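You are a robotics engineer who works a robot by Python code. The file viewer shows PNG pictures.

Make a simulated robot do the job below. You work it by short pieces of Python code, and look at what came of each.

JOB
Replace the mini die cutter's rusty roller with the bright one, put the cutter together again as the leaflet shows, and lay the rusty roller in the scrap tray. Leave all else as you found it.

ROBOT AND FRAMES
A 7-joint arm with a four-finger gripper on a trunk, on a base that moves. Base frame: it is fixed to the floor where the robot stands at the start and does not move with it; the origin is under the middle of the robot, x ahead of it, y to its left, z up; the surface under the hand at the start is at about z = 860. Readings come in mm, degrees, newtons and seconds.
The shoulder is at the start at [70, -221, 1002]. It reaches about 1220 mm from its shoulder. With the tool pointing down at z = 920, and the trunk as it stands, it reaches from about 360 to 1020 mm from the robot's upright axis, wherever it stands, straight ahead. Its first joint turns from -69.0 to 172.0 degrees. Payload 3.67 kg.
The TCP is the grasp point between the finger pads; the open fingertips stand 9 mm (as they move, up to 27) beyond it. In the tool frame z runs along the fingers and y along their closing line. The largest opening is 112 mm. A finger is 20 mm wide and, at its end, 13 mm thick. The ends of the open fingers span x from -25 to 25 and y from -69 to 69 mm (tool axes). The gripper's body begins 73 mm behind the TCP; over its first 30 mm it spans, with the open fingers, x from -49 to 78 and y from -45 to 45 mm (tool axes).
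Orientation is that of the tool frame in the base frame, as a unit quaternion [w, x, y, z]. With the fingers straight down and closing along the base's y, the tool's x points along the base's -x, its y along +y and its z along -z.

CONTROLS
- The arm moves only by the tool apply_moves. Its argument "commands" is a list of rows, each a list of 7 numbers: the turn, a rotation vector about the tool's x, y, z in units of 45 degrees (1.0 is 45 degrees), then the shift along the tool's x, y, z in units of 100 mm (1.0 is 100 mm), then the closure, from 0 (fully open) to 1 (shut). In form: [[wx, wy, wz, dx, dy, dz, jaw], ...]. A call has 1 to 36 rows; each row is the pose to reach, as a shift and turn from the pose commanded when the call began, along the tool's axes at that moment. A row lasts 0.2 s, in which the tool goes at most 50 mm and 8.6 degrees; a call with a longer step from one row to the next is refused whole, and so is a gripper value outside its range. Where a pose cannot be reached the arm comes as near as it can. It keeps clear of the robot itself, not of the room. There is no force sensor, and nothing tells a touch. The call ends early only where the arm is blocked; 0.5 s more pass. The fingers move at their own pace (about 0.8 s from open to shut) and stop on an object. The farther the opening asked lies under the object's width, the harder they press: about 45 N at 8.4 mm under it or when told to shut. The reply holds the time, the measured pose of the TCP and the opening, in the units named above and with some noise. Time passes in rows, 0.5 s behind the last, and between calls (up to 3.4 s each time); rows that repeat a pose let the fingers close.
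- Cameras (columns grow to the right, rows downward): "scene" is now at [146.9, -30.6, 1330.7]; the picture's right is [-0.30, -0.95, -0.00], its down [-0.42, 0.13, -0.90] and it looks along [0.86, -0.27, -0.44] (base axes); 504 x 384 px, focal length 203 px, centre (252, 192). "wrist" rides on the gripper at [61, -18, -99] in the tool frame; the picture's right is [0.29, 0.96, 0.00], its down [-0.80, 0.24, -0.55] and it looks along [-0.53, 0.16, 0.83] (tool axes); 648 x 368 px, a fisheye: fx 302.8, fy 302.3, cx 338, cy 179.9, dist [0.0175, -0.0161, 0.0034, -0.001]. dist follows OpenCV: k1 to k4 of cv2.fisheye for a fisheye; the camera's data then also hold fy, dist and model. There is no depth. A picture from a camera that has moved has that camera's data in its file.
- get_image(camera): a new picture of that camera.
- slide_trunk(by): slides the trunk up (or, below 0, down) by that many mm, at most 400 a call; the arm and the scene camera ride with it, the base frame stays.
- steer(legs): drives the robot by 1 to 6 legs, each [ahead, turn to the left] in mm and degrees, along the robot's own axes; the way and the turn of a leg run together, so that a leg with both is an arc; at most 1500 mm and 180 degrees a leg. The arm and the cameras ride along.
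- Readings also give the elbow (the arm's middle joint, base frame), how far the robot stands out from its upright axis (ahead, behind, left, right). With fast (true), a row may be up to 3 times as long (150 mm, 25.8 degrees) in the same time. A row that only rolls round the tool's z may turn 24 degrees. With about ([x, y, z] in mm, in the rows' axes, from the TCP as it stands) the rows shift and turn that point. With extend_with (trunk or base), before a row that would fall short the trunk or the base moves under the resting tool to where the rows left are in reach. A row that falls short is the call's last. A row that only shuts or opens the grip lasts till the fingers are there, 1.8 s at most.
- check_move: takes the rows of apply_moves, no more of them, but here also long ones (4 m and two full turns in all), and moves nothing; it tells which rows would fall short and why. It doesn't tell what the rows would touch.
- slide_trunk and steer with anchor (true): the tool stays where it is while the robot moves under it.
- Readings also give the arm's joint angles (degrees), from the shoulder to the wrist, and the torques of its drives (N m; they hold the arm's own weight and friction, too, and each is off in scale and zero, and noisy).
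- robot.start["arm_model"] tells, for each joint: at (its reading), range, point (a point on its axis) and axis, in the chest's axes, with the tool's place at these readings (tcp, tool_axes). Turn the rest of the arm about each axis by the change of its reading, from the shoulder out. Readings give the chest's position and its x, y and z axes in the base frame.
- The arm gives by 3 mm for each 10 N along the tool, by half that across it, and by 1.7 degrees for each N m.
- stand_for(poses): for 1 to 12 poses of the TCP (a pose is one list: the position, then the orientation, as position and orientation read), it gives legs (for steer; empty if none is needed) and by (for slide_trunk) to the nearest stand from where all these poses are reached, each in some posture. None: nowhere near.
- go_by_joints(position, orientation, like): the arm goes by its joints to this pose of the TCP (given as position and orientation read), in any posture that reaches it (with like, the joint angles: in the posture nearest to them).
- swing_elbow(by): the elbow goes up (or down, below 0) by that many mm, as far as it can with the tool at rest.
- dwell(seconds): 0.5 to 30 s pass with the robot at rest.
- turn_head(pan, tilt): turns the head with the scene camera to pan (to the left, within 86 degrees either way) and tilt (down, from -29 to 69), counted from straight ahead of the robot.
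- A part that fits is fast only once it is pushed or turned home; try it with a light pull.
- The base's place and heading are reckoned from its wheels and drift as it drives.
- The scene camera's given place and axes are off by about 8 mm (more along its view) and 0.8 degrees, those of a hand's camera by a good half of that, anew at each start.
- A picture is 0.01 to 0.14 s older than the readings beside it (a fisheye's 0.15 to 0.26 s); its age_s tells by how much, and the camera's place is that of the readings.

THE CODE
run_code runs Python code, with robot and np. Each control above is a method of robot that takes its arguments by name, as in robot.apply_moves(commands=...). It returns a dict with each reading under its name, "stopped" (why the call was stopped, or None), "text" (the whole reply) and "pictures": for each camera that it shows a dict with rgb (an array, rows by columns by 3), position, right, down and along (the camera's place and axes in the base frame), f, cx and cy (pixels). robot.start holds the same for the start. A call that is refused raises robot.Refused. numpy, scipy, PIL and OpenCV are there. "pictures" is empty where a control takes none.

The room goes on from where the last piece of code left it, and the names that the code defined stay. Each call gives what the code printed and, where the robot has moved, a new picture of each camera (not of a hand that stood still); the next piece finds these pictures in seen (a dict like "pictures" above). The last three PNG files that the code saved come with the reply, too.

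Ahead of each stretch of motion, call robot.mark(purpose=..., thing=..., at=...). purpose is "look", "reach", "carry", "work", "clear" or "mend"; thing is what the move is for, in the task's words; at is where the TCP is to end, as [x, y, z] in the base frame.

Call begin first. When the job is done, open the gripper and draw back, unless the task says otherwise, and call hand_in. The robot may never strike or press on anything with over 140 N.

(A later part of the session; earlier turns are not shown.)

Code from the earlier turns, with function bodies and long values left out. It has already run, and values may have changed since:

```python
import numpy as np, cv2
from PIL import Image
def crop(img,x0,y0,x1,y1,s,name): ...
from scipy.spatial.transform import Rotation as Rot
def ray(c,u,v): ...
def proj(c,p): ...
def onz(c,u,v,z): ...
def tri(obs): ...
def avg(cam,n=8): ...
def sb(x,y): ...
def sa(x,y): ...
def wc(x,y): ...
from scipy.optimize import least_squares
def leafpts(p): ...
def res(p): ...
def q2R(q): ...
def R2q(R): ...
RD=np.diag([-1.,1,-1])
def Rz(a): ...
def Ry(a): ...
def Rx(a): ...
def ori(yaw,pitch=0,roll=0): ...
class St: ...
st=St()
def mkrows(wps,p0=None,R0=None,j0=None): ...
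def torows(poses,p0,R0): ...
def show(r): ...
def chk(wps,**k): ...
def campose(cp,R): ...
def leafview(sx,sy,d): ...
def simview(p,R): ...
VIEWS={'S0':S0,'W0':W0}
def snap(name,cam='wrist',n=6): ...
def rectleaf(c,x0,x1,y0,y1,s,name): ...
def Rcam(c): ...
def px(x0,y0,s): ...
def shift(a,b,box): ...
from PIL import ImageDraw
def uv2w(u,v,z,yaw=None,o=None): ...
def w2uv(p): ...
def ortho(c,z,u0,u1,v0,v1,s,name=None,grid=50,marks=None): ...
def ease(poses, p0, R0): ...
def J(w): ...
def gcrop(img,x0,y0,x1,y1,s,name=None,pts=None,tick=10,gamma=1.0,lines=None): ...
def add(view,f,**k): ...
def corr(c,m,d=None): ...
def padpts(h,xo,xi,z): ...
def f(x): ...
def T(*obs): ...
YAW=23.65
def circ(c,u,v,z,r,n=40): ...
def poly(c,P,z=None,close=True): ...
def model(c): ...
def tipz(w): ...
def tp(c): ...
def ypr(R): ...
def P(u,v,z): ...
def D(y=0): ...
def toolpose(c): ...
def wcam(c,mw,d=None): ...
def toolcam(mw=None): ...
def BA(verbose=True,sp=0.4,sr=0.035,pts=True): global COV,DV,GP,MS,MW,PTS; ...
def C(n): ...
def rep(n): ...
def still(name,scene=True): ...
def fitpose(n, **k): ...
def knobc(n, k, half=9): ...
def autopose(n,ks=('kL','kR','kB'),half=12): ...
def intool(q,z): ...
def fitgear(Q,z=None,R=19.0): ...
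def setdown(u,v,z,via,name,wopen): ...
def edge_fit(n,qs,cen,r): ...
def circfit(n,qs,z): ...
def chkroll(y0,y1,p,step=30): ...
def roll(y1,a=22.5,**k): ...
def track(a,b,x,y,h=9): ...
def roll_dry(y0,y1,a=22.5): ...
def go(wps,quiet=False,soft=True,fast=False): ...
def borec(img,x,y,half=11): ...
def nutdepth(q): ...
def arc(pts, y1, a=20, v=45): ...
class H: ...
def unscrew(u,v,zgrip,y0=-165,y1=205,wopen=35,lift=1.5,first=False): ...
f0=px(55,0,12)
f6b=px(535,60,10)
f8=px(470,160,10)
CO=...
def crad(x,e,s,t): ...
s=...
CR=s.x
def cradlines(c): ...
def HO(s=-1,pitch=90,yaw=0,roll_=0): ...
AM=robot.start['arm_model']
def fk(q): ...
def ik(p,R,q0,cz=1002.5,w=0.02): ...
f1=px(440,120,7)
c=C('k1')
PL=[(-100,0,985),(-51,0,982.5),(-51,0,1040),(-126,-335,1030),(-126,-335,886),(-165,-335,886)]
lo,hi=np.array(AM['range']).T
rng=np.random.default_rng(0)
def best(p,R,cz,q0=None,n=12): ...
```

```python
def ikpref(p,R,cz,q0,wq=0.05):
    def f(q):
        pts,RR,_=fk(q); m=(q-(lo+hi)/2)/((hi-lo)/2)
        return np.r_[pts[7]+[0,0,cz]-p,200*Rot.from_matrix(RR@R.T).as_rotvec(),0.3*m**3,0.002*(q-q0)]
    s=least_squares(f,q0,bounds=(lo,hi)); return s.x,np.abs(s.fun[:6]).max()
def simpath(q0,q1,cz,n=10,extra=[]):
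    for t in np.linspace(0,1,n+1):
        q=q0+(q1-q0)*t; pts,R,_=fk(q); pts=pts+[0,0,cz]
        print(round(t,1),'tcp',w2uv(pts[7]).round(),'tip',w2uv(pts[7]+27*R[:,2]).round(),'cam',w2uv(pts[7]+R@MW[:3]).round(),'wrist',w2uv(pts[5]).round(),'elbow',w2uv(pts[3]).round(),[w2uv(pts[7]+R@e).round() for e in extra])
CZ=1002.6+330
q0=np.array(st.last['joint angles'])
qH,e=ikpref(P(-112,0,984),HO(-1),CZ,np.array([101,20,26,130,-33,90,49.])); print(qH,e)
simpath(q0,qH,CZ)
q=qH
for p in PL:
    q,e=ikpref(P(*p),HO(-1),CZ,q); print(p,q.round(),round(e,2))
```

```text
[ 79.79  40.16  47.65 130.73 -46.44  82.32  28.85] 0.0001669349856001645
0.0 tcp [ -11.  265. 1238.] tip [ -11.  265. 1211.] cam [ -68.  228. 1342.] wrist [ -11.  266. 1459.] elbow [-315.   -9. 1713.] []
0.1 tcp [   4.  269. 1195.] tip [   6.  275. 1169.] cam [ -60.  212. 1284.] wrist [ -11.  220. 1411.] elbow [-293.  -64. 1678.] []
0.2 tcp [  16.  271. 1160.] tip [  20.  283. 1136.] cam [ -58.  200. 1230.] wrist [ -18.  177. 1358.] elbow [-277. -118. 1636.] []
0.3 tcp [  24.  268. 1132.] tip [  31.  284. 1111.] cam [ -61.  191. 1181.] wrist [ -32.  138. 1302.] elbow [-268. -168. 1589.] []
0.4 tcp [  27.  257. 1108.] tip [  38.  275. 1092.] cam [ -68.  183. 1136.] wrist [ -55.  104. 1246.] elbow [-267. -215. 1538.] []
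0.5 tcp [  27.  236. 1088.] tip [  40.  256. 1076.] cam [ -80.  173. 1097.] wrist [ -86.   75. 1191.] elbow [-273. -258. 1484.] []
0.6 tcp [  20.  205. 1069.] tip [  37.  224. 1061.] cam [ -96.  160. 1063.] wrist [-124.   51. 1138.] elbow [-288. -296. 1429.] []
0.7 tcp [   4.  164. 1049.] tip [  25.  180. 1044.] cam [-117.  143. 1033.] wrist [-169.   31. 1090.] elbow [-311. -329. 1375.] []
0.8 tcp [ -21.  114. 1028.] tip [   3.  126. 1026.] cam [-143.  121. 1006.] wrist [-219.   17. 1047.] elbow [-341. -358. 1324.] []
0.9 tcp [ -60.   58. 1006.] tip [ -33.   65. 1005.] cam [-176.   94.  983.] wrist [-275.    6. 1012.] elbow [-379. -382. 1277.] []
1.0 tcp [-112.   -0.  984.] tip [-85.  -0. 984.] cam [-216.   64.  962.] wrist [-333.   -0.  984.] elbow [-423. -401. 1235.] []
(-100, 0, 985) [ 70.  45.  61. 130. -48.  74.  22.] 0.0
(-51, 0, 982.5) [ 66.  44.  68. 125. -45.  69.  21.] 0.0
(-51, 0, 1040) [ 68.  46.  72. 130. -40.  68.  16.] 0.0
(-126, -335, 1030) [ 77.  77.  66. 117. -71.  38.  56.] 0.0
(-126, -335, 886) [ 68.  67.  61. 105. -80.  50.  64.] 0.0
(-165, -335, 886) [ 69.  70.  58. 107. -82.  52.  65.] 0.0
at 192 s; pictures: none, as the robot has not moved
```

```python
robot.mark(purpose='clear',thing='rear nut',at=list(st.p+[0,0,330]))
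r=robot.slide_trunk(by=330); st.p=st.p+[0,0,330]; st.last=r; show(r); print(r['chest position'],r['trunk travel left (down, up)'])
CZ=r['chest position'][2]; q0=np.array(r['joint angles'])
pJ=P(-128,20,1075); RJ=HO(-1,78)
qH,e=ikpref(pJ,RJ,CZ,np.array([101,20,26,130,-33,80,49.])); print(qH,e)
simpath(q0,qH,CZ)
```

```text
t 196.5 pos [ 582.9  239.5 1238. ] err [ 0.5  -0.05 -0.4 ] rot err [-0.11 -0.04 -0.11] open 42.2 stopped None
   q [140.2, -6.5, 52.6, 99.8, -34.2, -54.5, 30.4] tau [37.62, 20.51, 6.37, -15.11, 0.06, 0.85, 0.44] chest z 1332.3
[-0.0, -0.1, 1332.3] [-780.0, 60.0]
[ 98.58  36.62  43.75 143.3  -21.35  82.83  28.31] 0.00042421571242812206
0.0 tcp [ -12.  265. 1237.] tip [ -12.  265. 1210.] cam [ -68.  228. 1341.] wrist [ -12.  266. 1458.] elbow [-315.   -9. 1713.] []
0.1 tcp [  -9.  271. 1201.] tip [  -7.  277. 1175.] cam [ -73.  215. 1291.] wrist [ -22.  223. 1417.] elbow [-302.  -57. 1690.] []
0.2 tcp [  -8.  275. 1174.] tip [  -4.  286. 1150.] cam [ -81.  207. 1247.] wrist [ -37.  183. 1374.] elbow [-293. -104. 1663.] []
0.3 tcp [  -8.  274. 1155.] tip [  -2.  289. 1134.] cam [ -92.  201. 1210.] wrist [ -60.  148. 1331.] elbow [-289. -149. 1632.] []
0.4 tcp [  -9.  264. 1142.] tip [   0.  282. 1124.] cam [-106.  194. 1178.] wrist [ -88.  117. 1288.] elbow [-288. -192. 1598.] []
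0.5 tcp [ -13.  245. 1132.] tip [   1.  263. 1118.] cam [-120.  186. 1153.] wrist [-121.   91. 1249.] elbow [-293. -233. 1561.] []
0.6 tcp [ -20.  215. 1123.] tip [  -2.  233. 1112.] cam [-137.  175. 1132.] wrist [-160.   69. 1213.] elbow [-302. -271. 1523.] []
0.7 tcp [ -32.  176. 1113.] tip [ -12.  191. 1105.] cam [-155.  159. 1114.] wrist [-202.   51. 1181.] elbow [-316. -306. 1484.] []
0.8 tcp [ -53.  128. 1102.] tip [ -29.  139. 1095.] cam [-177.  138. 1099.] wrist [-248.   37. 1155.] elbow [-335. -337. 1445.] []
0.9 tcp [ -85.   75. 1088.] tip [ -59.   81. 1083.] cam [-203.  113. 1086.] wrist [-296.   27. 1135.] elbow [-359. -365. 1407.] []
1.0 tcp [-128.   20. 1075.] tip [-102.   20. 1069.] cam [-234.   84. 1075.] wrist [-345.   20. 1121.] elbow [-387. -389. 1371.] []
at 196 s; pictures: scene, wrist
```

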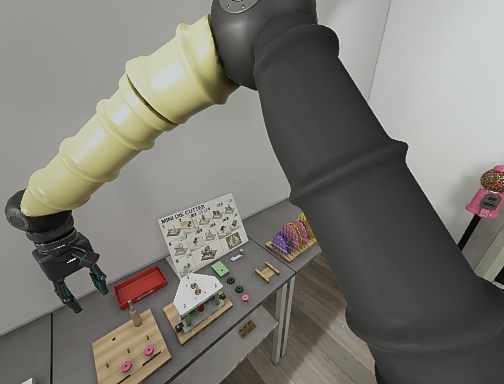

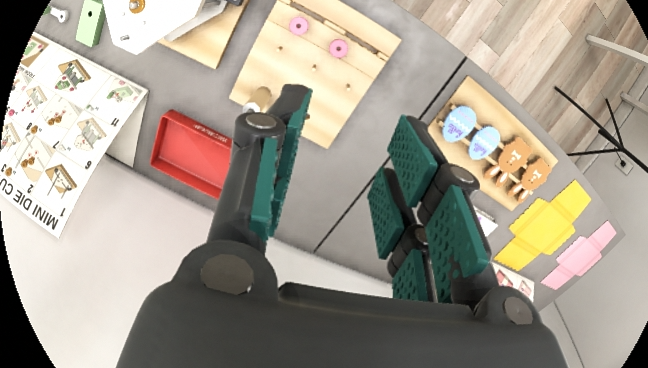

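```python
def handpts(w):
    L=[]; tz=tipz(w)
    for x in (-25,0,25):
        for s in (-1,1):
            for y,z in ((w/2,tz),(w/2+13,tz),(w/2+24,tz-46),(w/2+18,tz-23)): L.append([x,s*y,z])
    for x in (-49,0,45,80):
        for y in (-47,47):
            for z in (-73,-110,-160): L.append([x,y,z])
    return np.array(L,float)
BOX=[((-43,97),(-85,85),(870,1003)),((-6,6),(-6,6),(870,1023)),((108,142),(183,217),(870,1025)),((-115,400),(-900,900),(820,860)),((-75,150),(148,340),(850,897))]
def clear(p,R,w,extra=None):
    Q=handpts(w)
    if extra is not None: Q=np.r_[Q,extra]
    U=w2uv(p+Q@R.T); out=[]
    for b in BOX:
        b=np.array(b,float); d=np.maximum(np.maximum(b[:,0]-U,U-b[:,1]),0); out.append(np.linalg.norm(d,axis=1).min())
    return np.array(out)
def pathclear(q0,q1,cz,w,extra=None):
    return np.min([clear(fk(q0+(q1-q0)*t)[0][7]+[0,0,cz],fk(q0+(q1-q0)*t)[1],w,extra) for t in np.linspace(0,1,41)],0)
for tgt in [(-118,70,1025),(-120,40,1030),(-125,60,1010),(-115,20,1040),(-130,40,1010)]:
    q,e=ikpref(P(*tgt),HO(-1),CZ,np.array([90,30,36,130,-33,85,40.])); print(tgt,q.round(),round(e,2),pathclear(q0,q,CZ,42).round())
```

```text
(-118, 70, 1025) [ 70.  38.  61. 135. -43.  83.  15.] 0.0 [ 16.  90. 100. 122. 105.]
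(-120, 40, 1030) [ 74.  41.  58. 136. -43.  82.  18.] 0.0 [ 14.  73.  92. 127. 114.]
(-125, 60, 1010) [ 70.  39.  60. 135. -45.  83.  16.] 0.0 [ 13.  89.  94. 109.  94.]
(-115, 20, 1040) [ 78.  43.  56. 136. -42.  80.  21.] 0.0 [ 20.  57.  89. 136. 127.]
(-130, 40, 1010) [ 71.  42.  58. 135. -46.  82.  18.] 0.0 [  5.  80.  89. 110.  98.]
at 196 s; pictures: none, as the robot has not moved
```

```python
def gobj(p,R,like):
    r=robot.go_by_joints(position=[float(x) for x in p],orientation=[float(x) for x in R2q(R)],like=[float(x) for x in like]); st.p=np.array(p,float); st.R=R; st.last=r; show(r)
    if r['stopped']: raise RuntimeError(r['text'])
    return r
pJ=P(-115,15,1055); qH,e=ikpref(pJ,HO(-1),CZ,np.array([78,43,56,136,-42,80,21.])); print(qH,pathclear(q0,qH,CZ,42).round())
robot.mark(purpose='reach',thing='top plate',at=list(P(-51,0,982.5)))
gobj(pJ,HO(-1),qH)
go([dict(p=P(-92,-0.4,983),j=J(32),jnow=True,v=30)])
still('h0'); rep('h0')
def model2(c):
    L=[]
    for z in (987.5,977.5): L.append(poly(c,[(-43.2,84),(-43.2,-85),(20.3,-85),(96.8,-23),(96.8,22),(20.3,84)],z))
    for n in ['kL','kR','kB']:
        u,v,z=w2uv(PTS[n]); L+=[circ(c,u,v,1002.5,2.2),circ(c,u,v,987.5,3)]
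    L+=[circ(c,-0.2,-0.5,1022.7,3),circ(c,-0.2,-0.5,990.8,12),circ(c,33.5,-0.5,1003,3)]
    return L
gcrop(VIEWS['h0']['rgb'],0,0,648,368,2.2,'a.png',lines=model2(C('h0')))
```

```text
[ 70.51  47.25  66.26 137.47 -41.92  74.76  14.48] [ 35.  59. 108. 151. 145.]
t 201.8 pos [ 588.6  -32.3 1053.7] err [-0.14 -0.61 -1.3 ] rot err [0.04 0.07 0.07] open 42.2 stopped None
   q [71.7, 47.0, 65.1, 137.6, -41.7, 75.1, 15.0] tau [32.37, 7.48, 12.01, 8.13, -1.62, 1.3, 0.56] chest z 1331.4
t 203.1 pos [616.  -37.5 982.2] err [ 0.01 -0.93 -0.8 ] rot err [ 0.07 -0.04  0.18] open 31.9 stopped None
   q [67.7, 45.5, 63.6, 129.0, -47.7, 72.1, 21.0] tau [33.52, 9.29, 12.32, 8.37, -1.52, 1.56, 0.53] chest z 1331.0
h0 actual uvz [-92.06  -0.98 982.32] cmd [-92.   -0.4 983. ] ypr [-89.82  57.3    0.18] open 31.9 tau [34.24  9.53 12.13  8.86 -1.54  1.47  0.53]
at 204 s; pictures: scene, wrist, a.png
```

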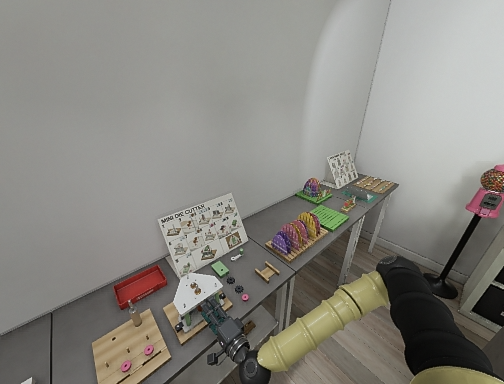

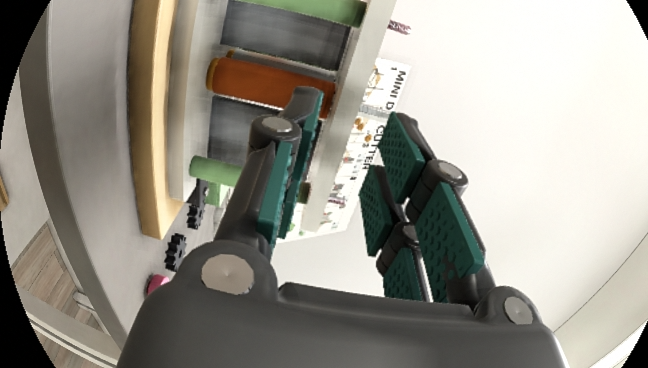

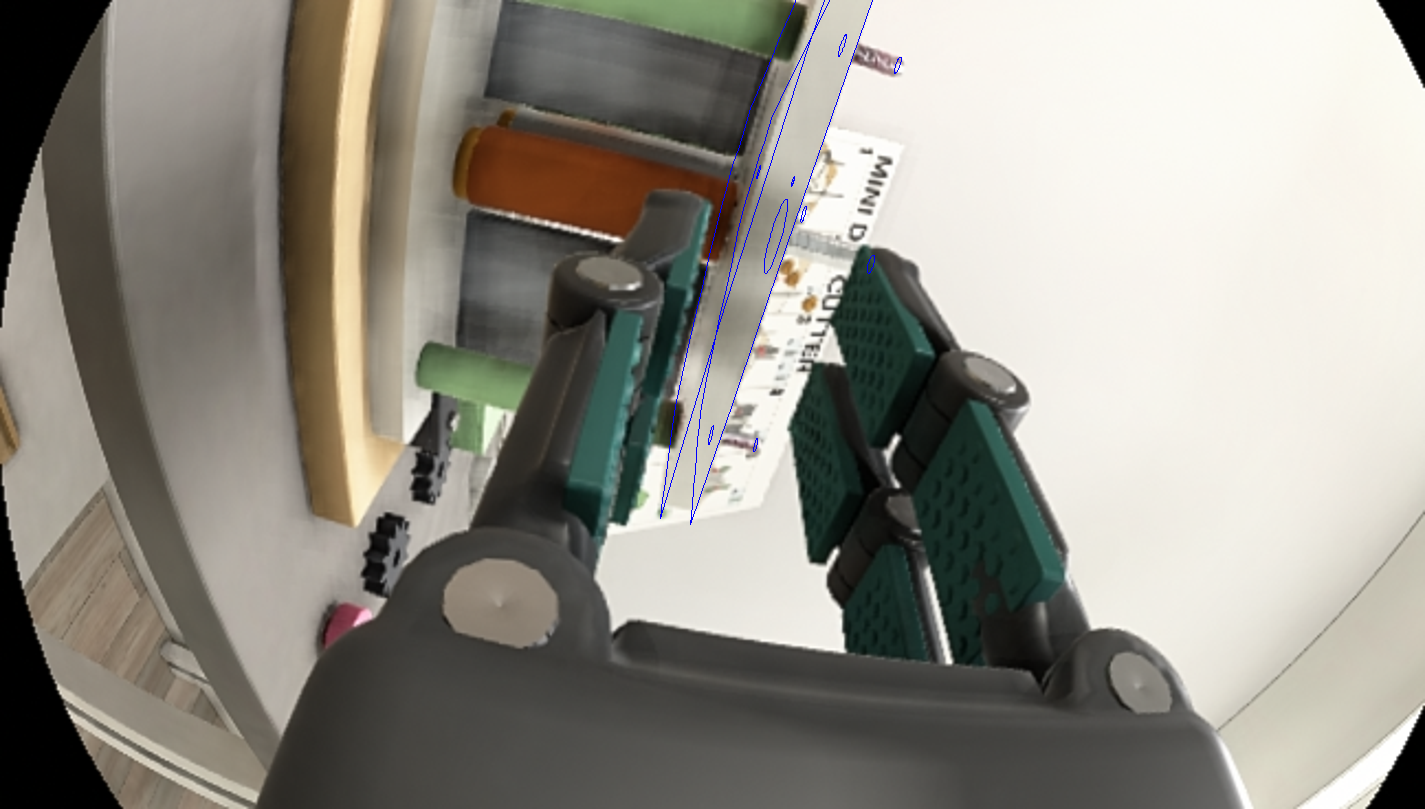

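```python
def onu(c,x,y,u):
    d=Rz(-YAW)@ray(c,x,y); o=w2uv(c['position']); return o+d*(u-o[0])/d[0]
def sideview(c,u,v0,v1,z0,z1,s,name,grid=10,gamma=1):
    V,Z=np.meshgrid(v1-(np.arange(int((v1-v0)*s))+.5)/s,z1-(np.arange(int((z1-z0)*s))+.5)/s)
    uv=proj(c,uv2w(u,V,Z)).astype(np.float32); im=cv2.remap(c['rgb'],uv[...,0],uv[...,1],cv2.INTER_CUBIC)
    im=(255*(im/255.)**gamma).astype(np.uint8); I=Image.fromarray(im); Dr=ImageDraw.Draw(I)
    for z in np.arange(np.ceil(z0/grid)*grid,z1,grid):
        Dr.text((2,(z1-z)*s-5),str(int(z)),fill=(0,0,255))
        for v in np.arange(np.ceil(v0/grid)*grid,v1,grid):
            x,y=(v1-v)*s,(z1-z)*s; Dr.line([x-3,y,x+3,y],fill=(0,0,255));Dr.line([x,y-3,x,y+3],fill=(0,0,255))
    for v in np.arange(np.ceil(v0/grid)*grid,v1,grid): Dr.text(((v1-v)*s-8,2),str(int(v)),fill=(0,0,255))
    I.save(name)
c=C('h0')
sideview(c,-43.2,-95,75,870,1015,8,'a.png')
sideview(c,-0.2,-40,75,870,1030,8,'b.png',gamma=.7)
gcrop(c['rgb'],195,0,420,130,6,'c.png',gamma=.7);
```

```text
at 204 s; pictures: a.png, b.png, c.png
```

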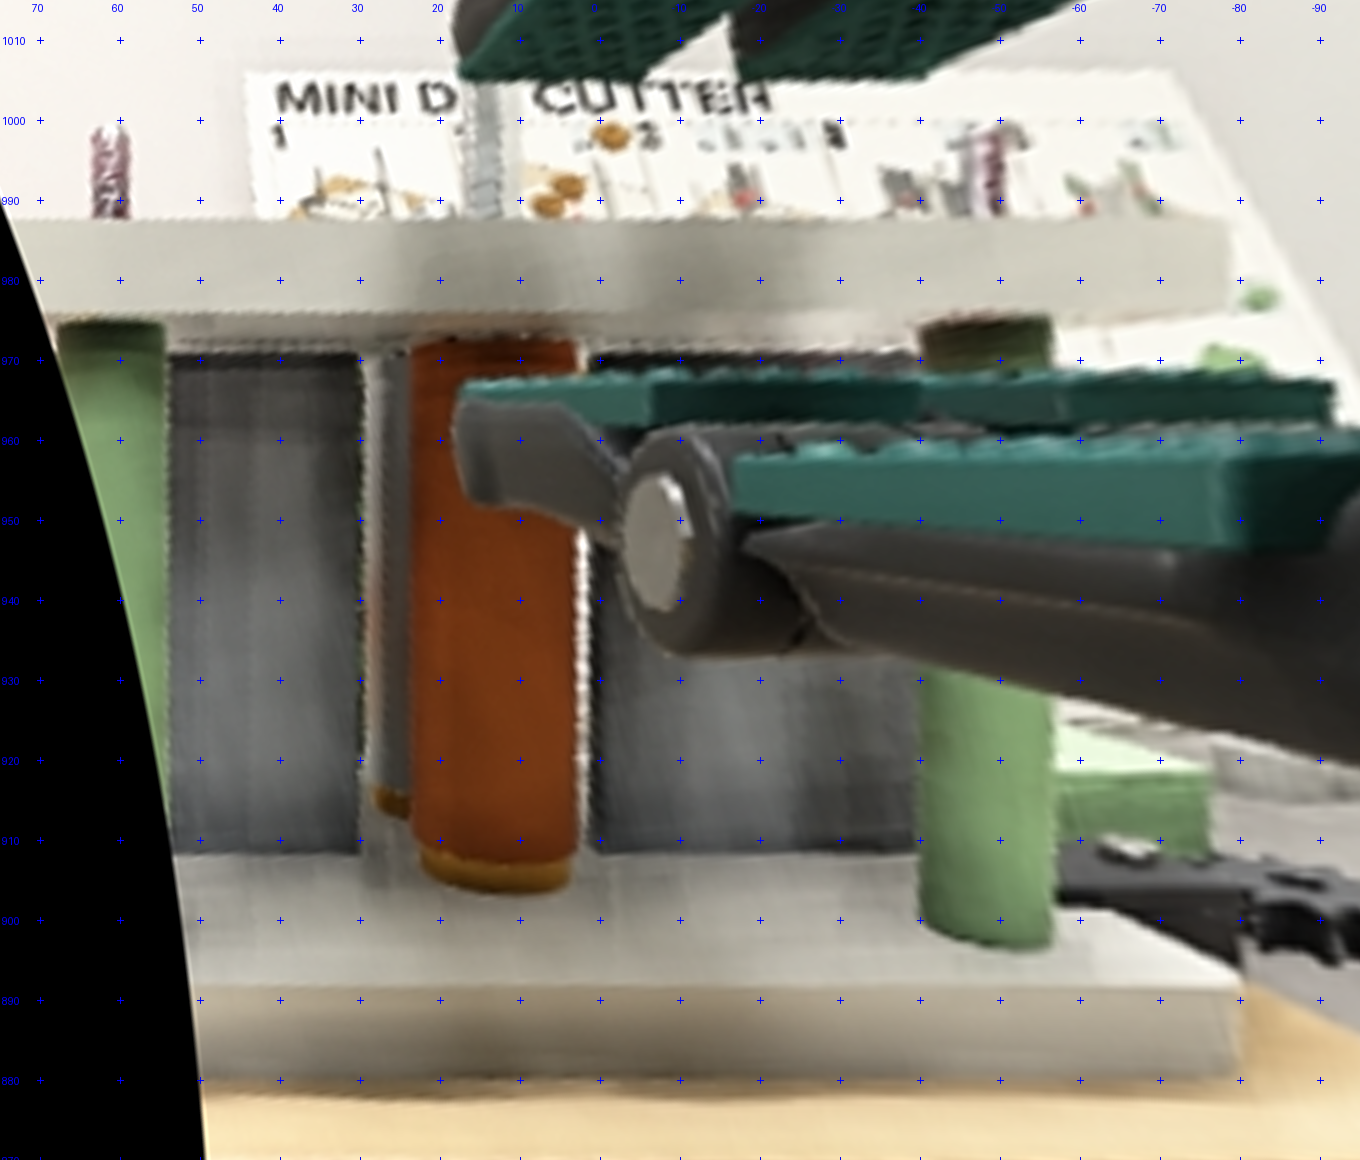

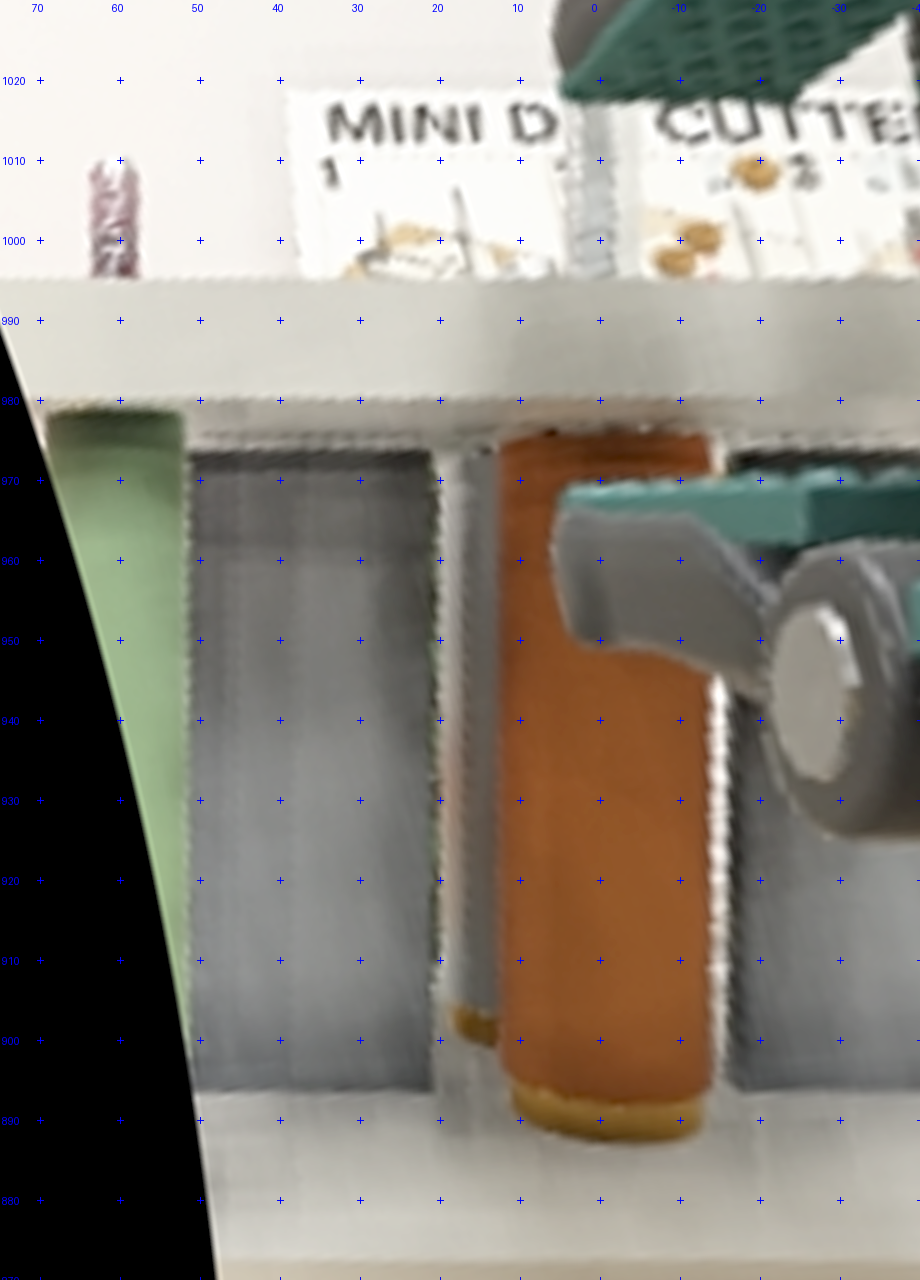

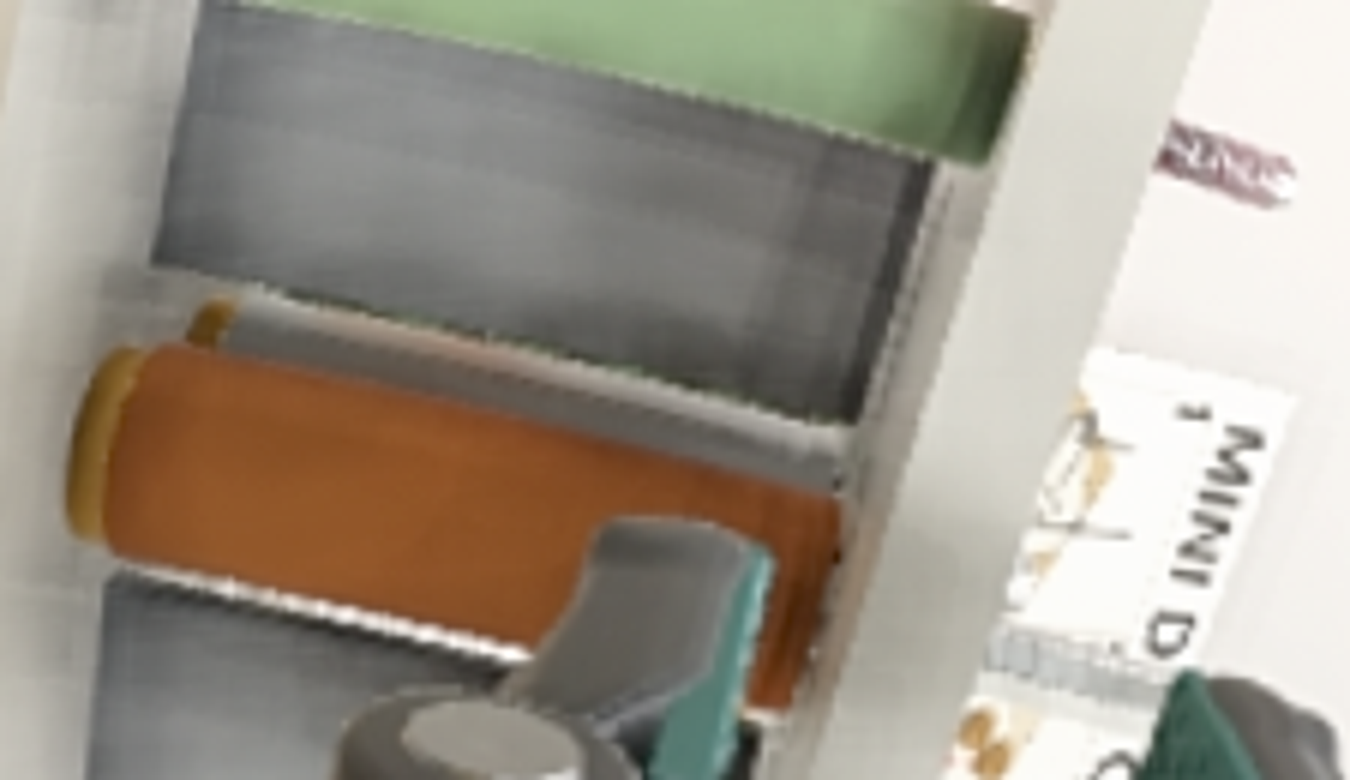

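```python
go([dict(p=P(-62,0,982.5),v=18),dict(p=P(-50.6,0,982.5),v=7)],quiet=True)
go([dict(j=1.0,jnow=True,n=2)])
still('h1'); rep('h1')
gcrop(VIEWS['h1']['rgb'],0,0,648,368,2.2,'a.png',lines=model2(C('h1')))
gcrop(VIEWS['h1s']['rgb'],160,260,260,360,10,'b.png');
```

```text
t 206.1 pos [653.3 -20.  983.1] err [-0.45 -0.4   0.6 ] rot err [-0.16  0.2   0.12] open 11.9 stopped None
   q [68.7, 43.1, 65.7, 125.1, -44.8, 69.8, 21.6] tau [38.06, 7.94, 14.62, 8.37, -1.88, 1.6, 0.55] chest z 1331.1
h1 actual uvz [-51.04  -0.08 983.06] cmd [-50.6  -0.  982.5] ypr [-89.89  57.3    0.11] open 11.9 tau [37.36  7.55 15.24  8.16 -1.88  1.65  0.56]
at 207 s; pictures: scene, wrist, a.png, b.png
```

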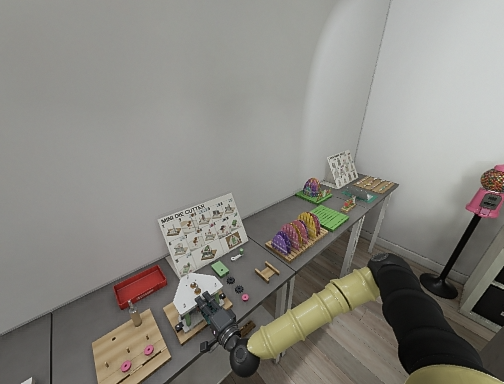

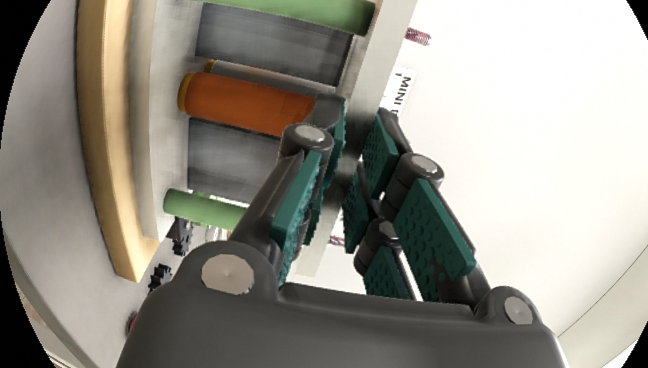

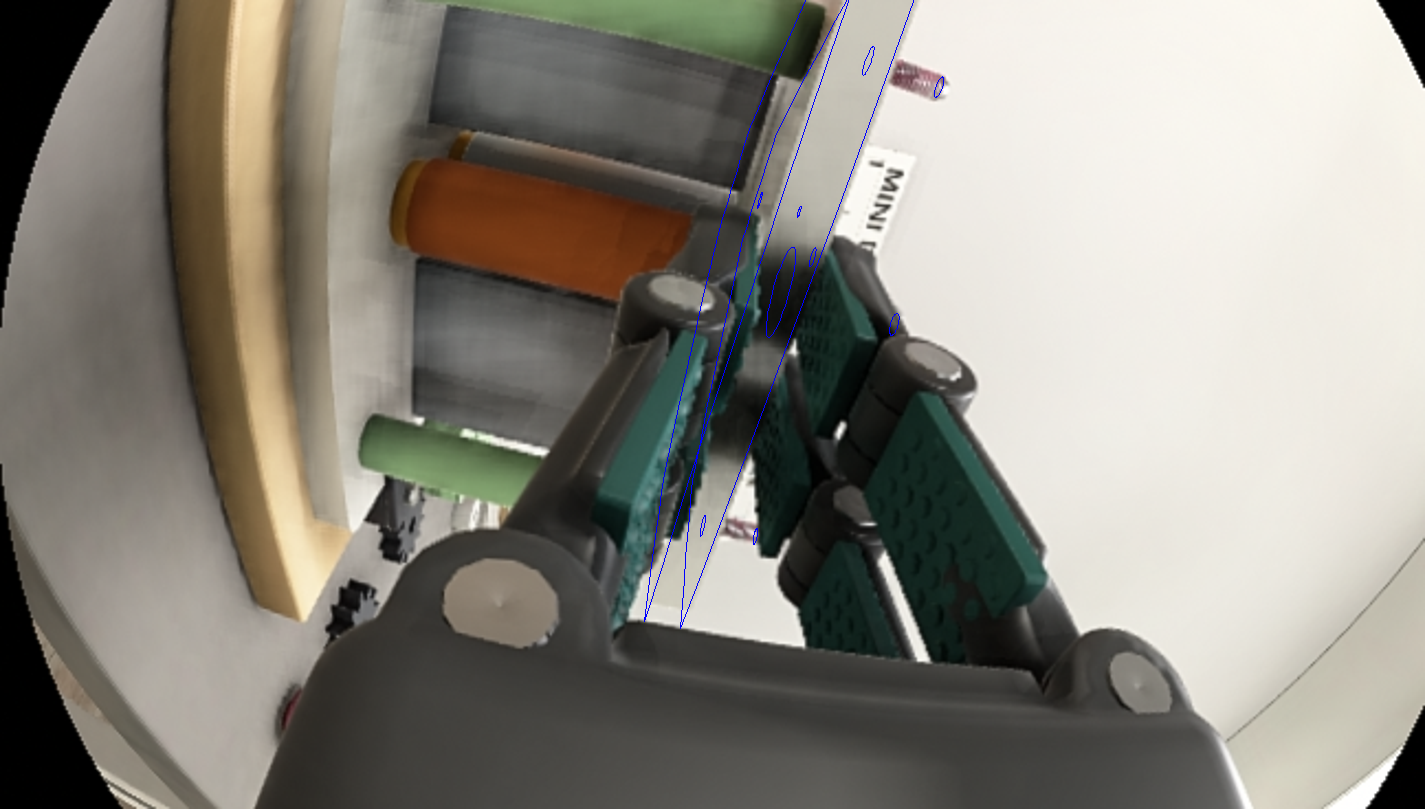

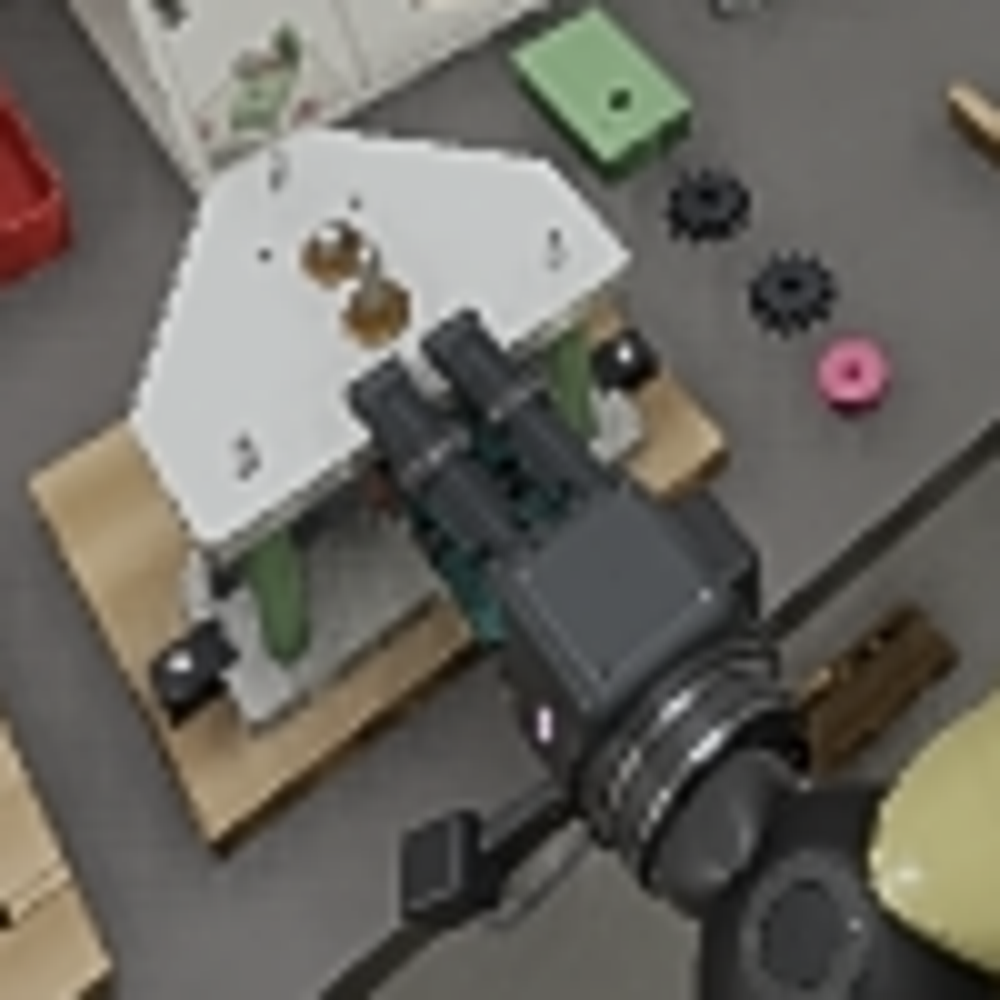

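```python
robot.mark(purpose='work',thing='top plate',at=list(P(-50.6,0,1042)))
go([dict(p=P(-50.6,0,994.5),v=4)])
still('h2'); rep('h2')
I=np.concatenate([np.array(gcrop(VIEWS[n]['rgb'],165,0,445,140,5,gamma=.8)) for n in ['h1','h2']],0); Image.fromarray(I).save('a.png')
gcrop(VIEWS['h2s']['rgb'],160,255,260,355,10,'b.png');
```

```text
t 207.7 pos [654.3 -19.1 994.2] err [ 0.55  0.5  -0.3 ] rot err [-0.25  0.36  0.18] open 11.9 stopped None
   q [69.7, 43.4, 65.9, 126.1, -43.4, 69.9, 20.8] tau [37.89, 6.44, 15.89, 7.61, -2.04, 2.0, 0.42] chest z 1331.1
h2 actual uvz [-49.92   0.57 994.56] cmd [-50.6  -0.  994.5] ypr [-89.92  57.29   0.08] open 11.9 tau [37.54  6.4  15.67  8.24 -2.29  1.68  0.57]
at 208 s; pictures: scene, wrist, a.png, b.png
```

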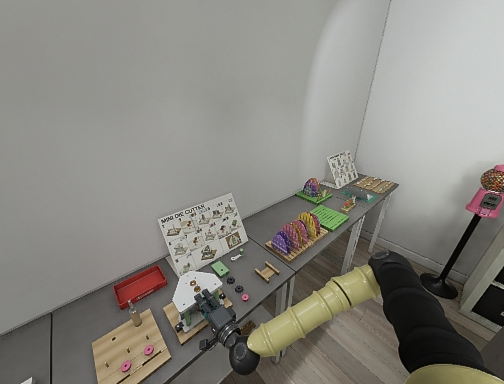

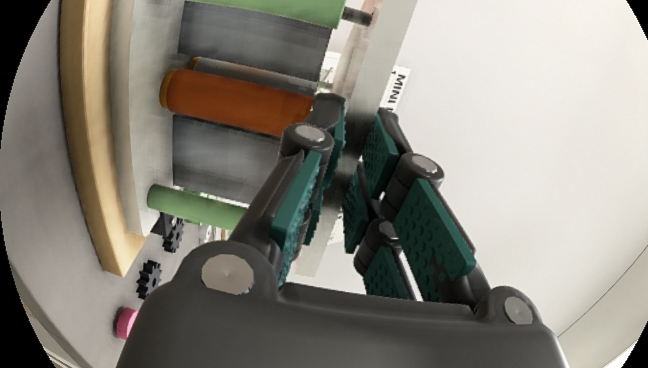

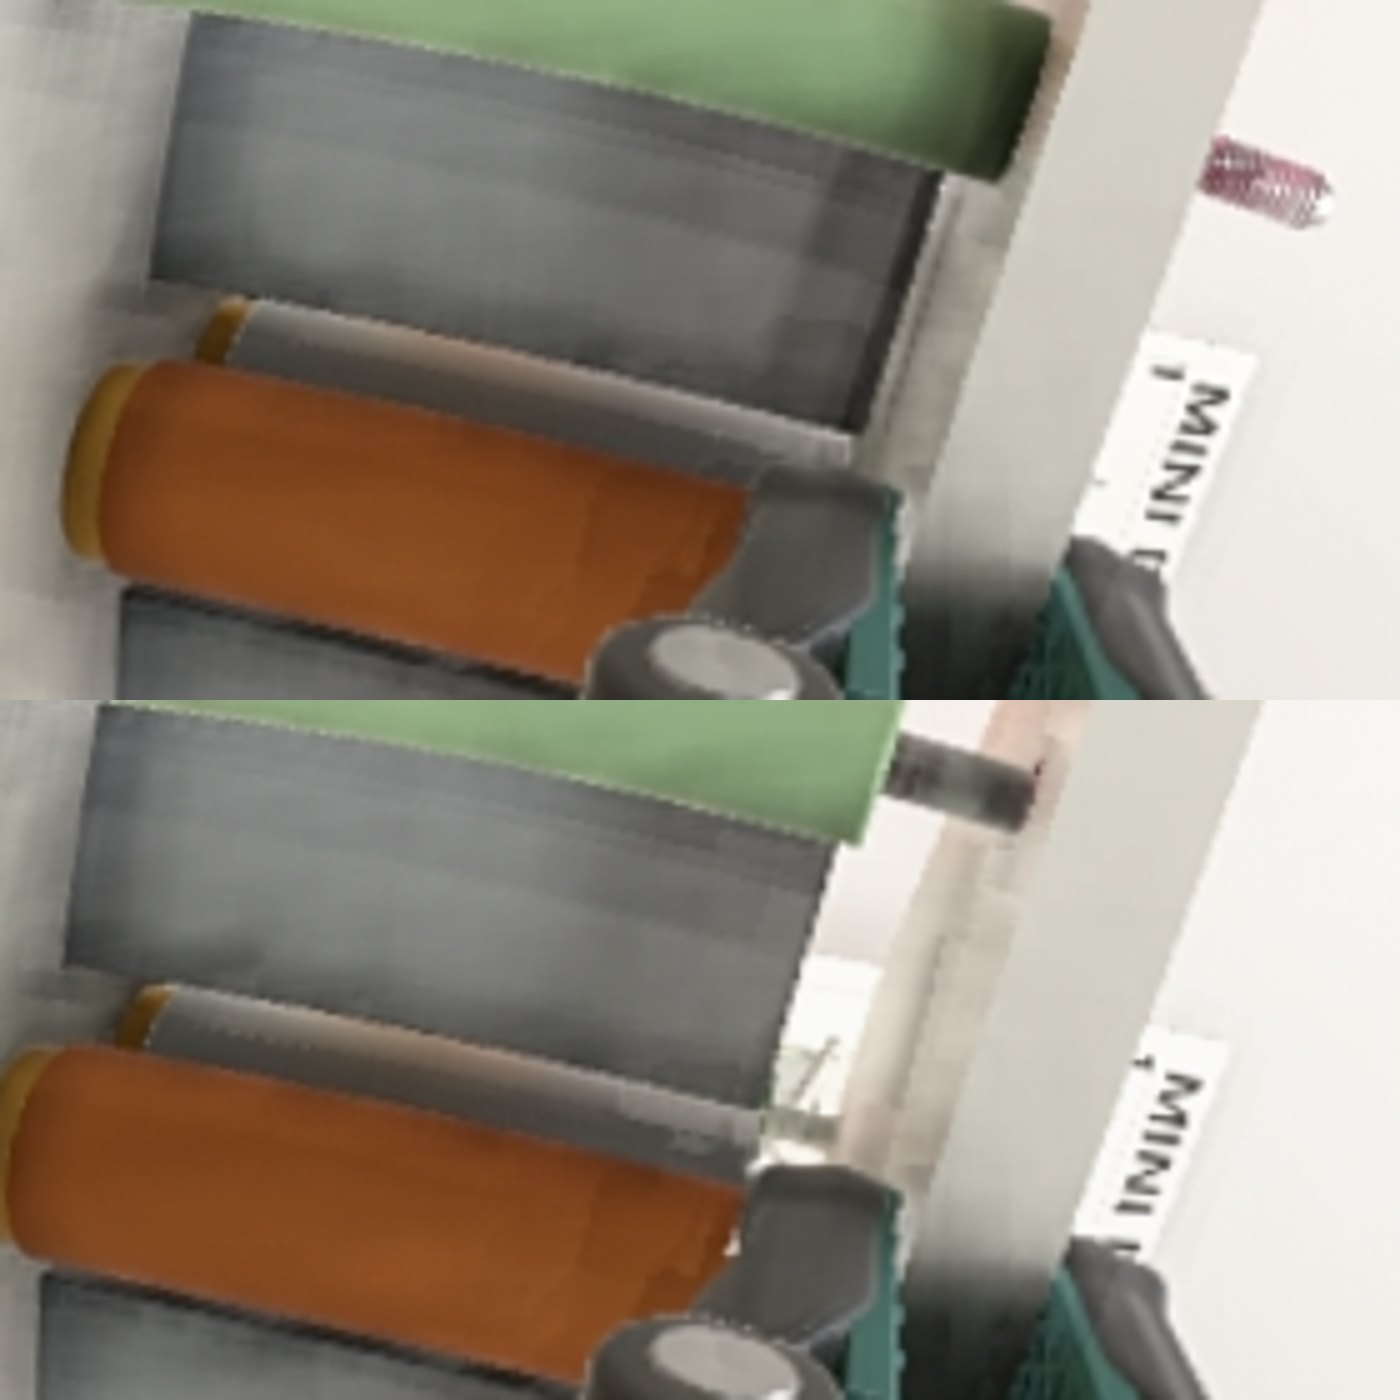

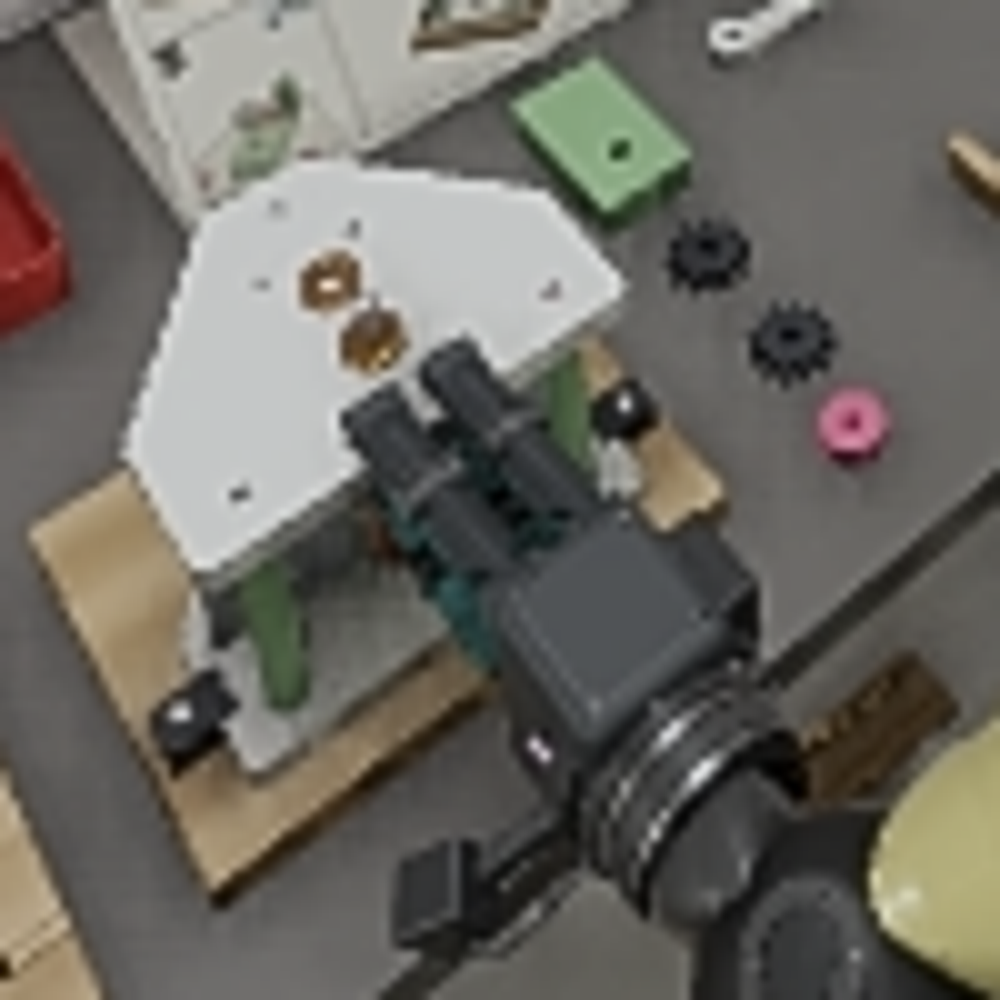

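```python
go([dict(p=P(-50.6,0,1012),v=6)])
still('h3'); rep('h3')
go([dict(p=P(-50.6,0,1032),v=7),dict(p=P(-50.6,0,1046),v=8)])
still('h4'); rep('h4')
I=np.concatenate([np.array(gcrop(VIEWS[n]['rgb'],200,0,440,140,5,gamma=1.2)) for n in ['h3','h4']],0); Image.fromarray(I).save('a.png')
gcrop(VIEWS['h4s']['rgb'],150,245,250,345,10,'b.png');
```

```text
t 209.2 pos [ 654.2  -20.  1011.7] err [ 0.45 -0.4  -0.3 ] rot err [-0.25  0.36  0.18] open 11.9 stopped None
   q [71.0, 43.7, 66.3, 127.5, -41.8, 70.0, 19.9] tau [38.25, 8.35, 14.97, 8.11, -2.18, 1.49, 0.62] chest z 1331.1
h3 actual uvz [ -50.29    1.39 1012.8 ] cmd [ -50.6   -0.  1012. ] ypr [-89.93  57.3    0.07] open 11.9 tau [36.68  7.9  15.1   7.61 -1.98  1.61  0.53]
t 211.0 pos [ 653.9  -20.3 1046.1] err [ 0.15 -0.7   0.1 ] rot err [ 0.09 -0.16  0.07] open 11.9 stopped None
   q [73.2, 44.7, 67.6, 130.2, -38.8, 70.1, 18.0] tau [37.09, 7.53, 15.34, 7.26, -2.05, 1.47, 0.57] chest z 1330.9
h4 actual uvz [ -50.5    -0.37 1046.18] cmd [ -50.6   -0.  1046. ] ypr [-89.96  57.3    0.04] open 11.9 tau [37.52  6.36 14.79  7.34 -2.1   1.48  0.5 ]
at 212 s; pictures: scene, wrist, a.png, b.png
```

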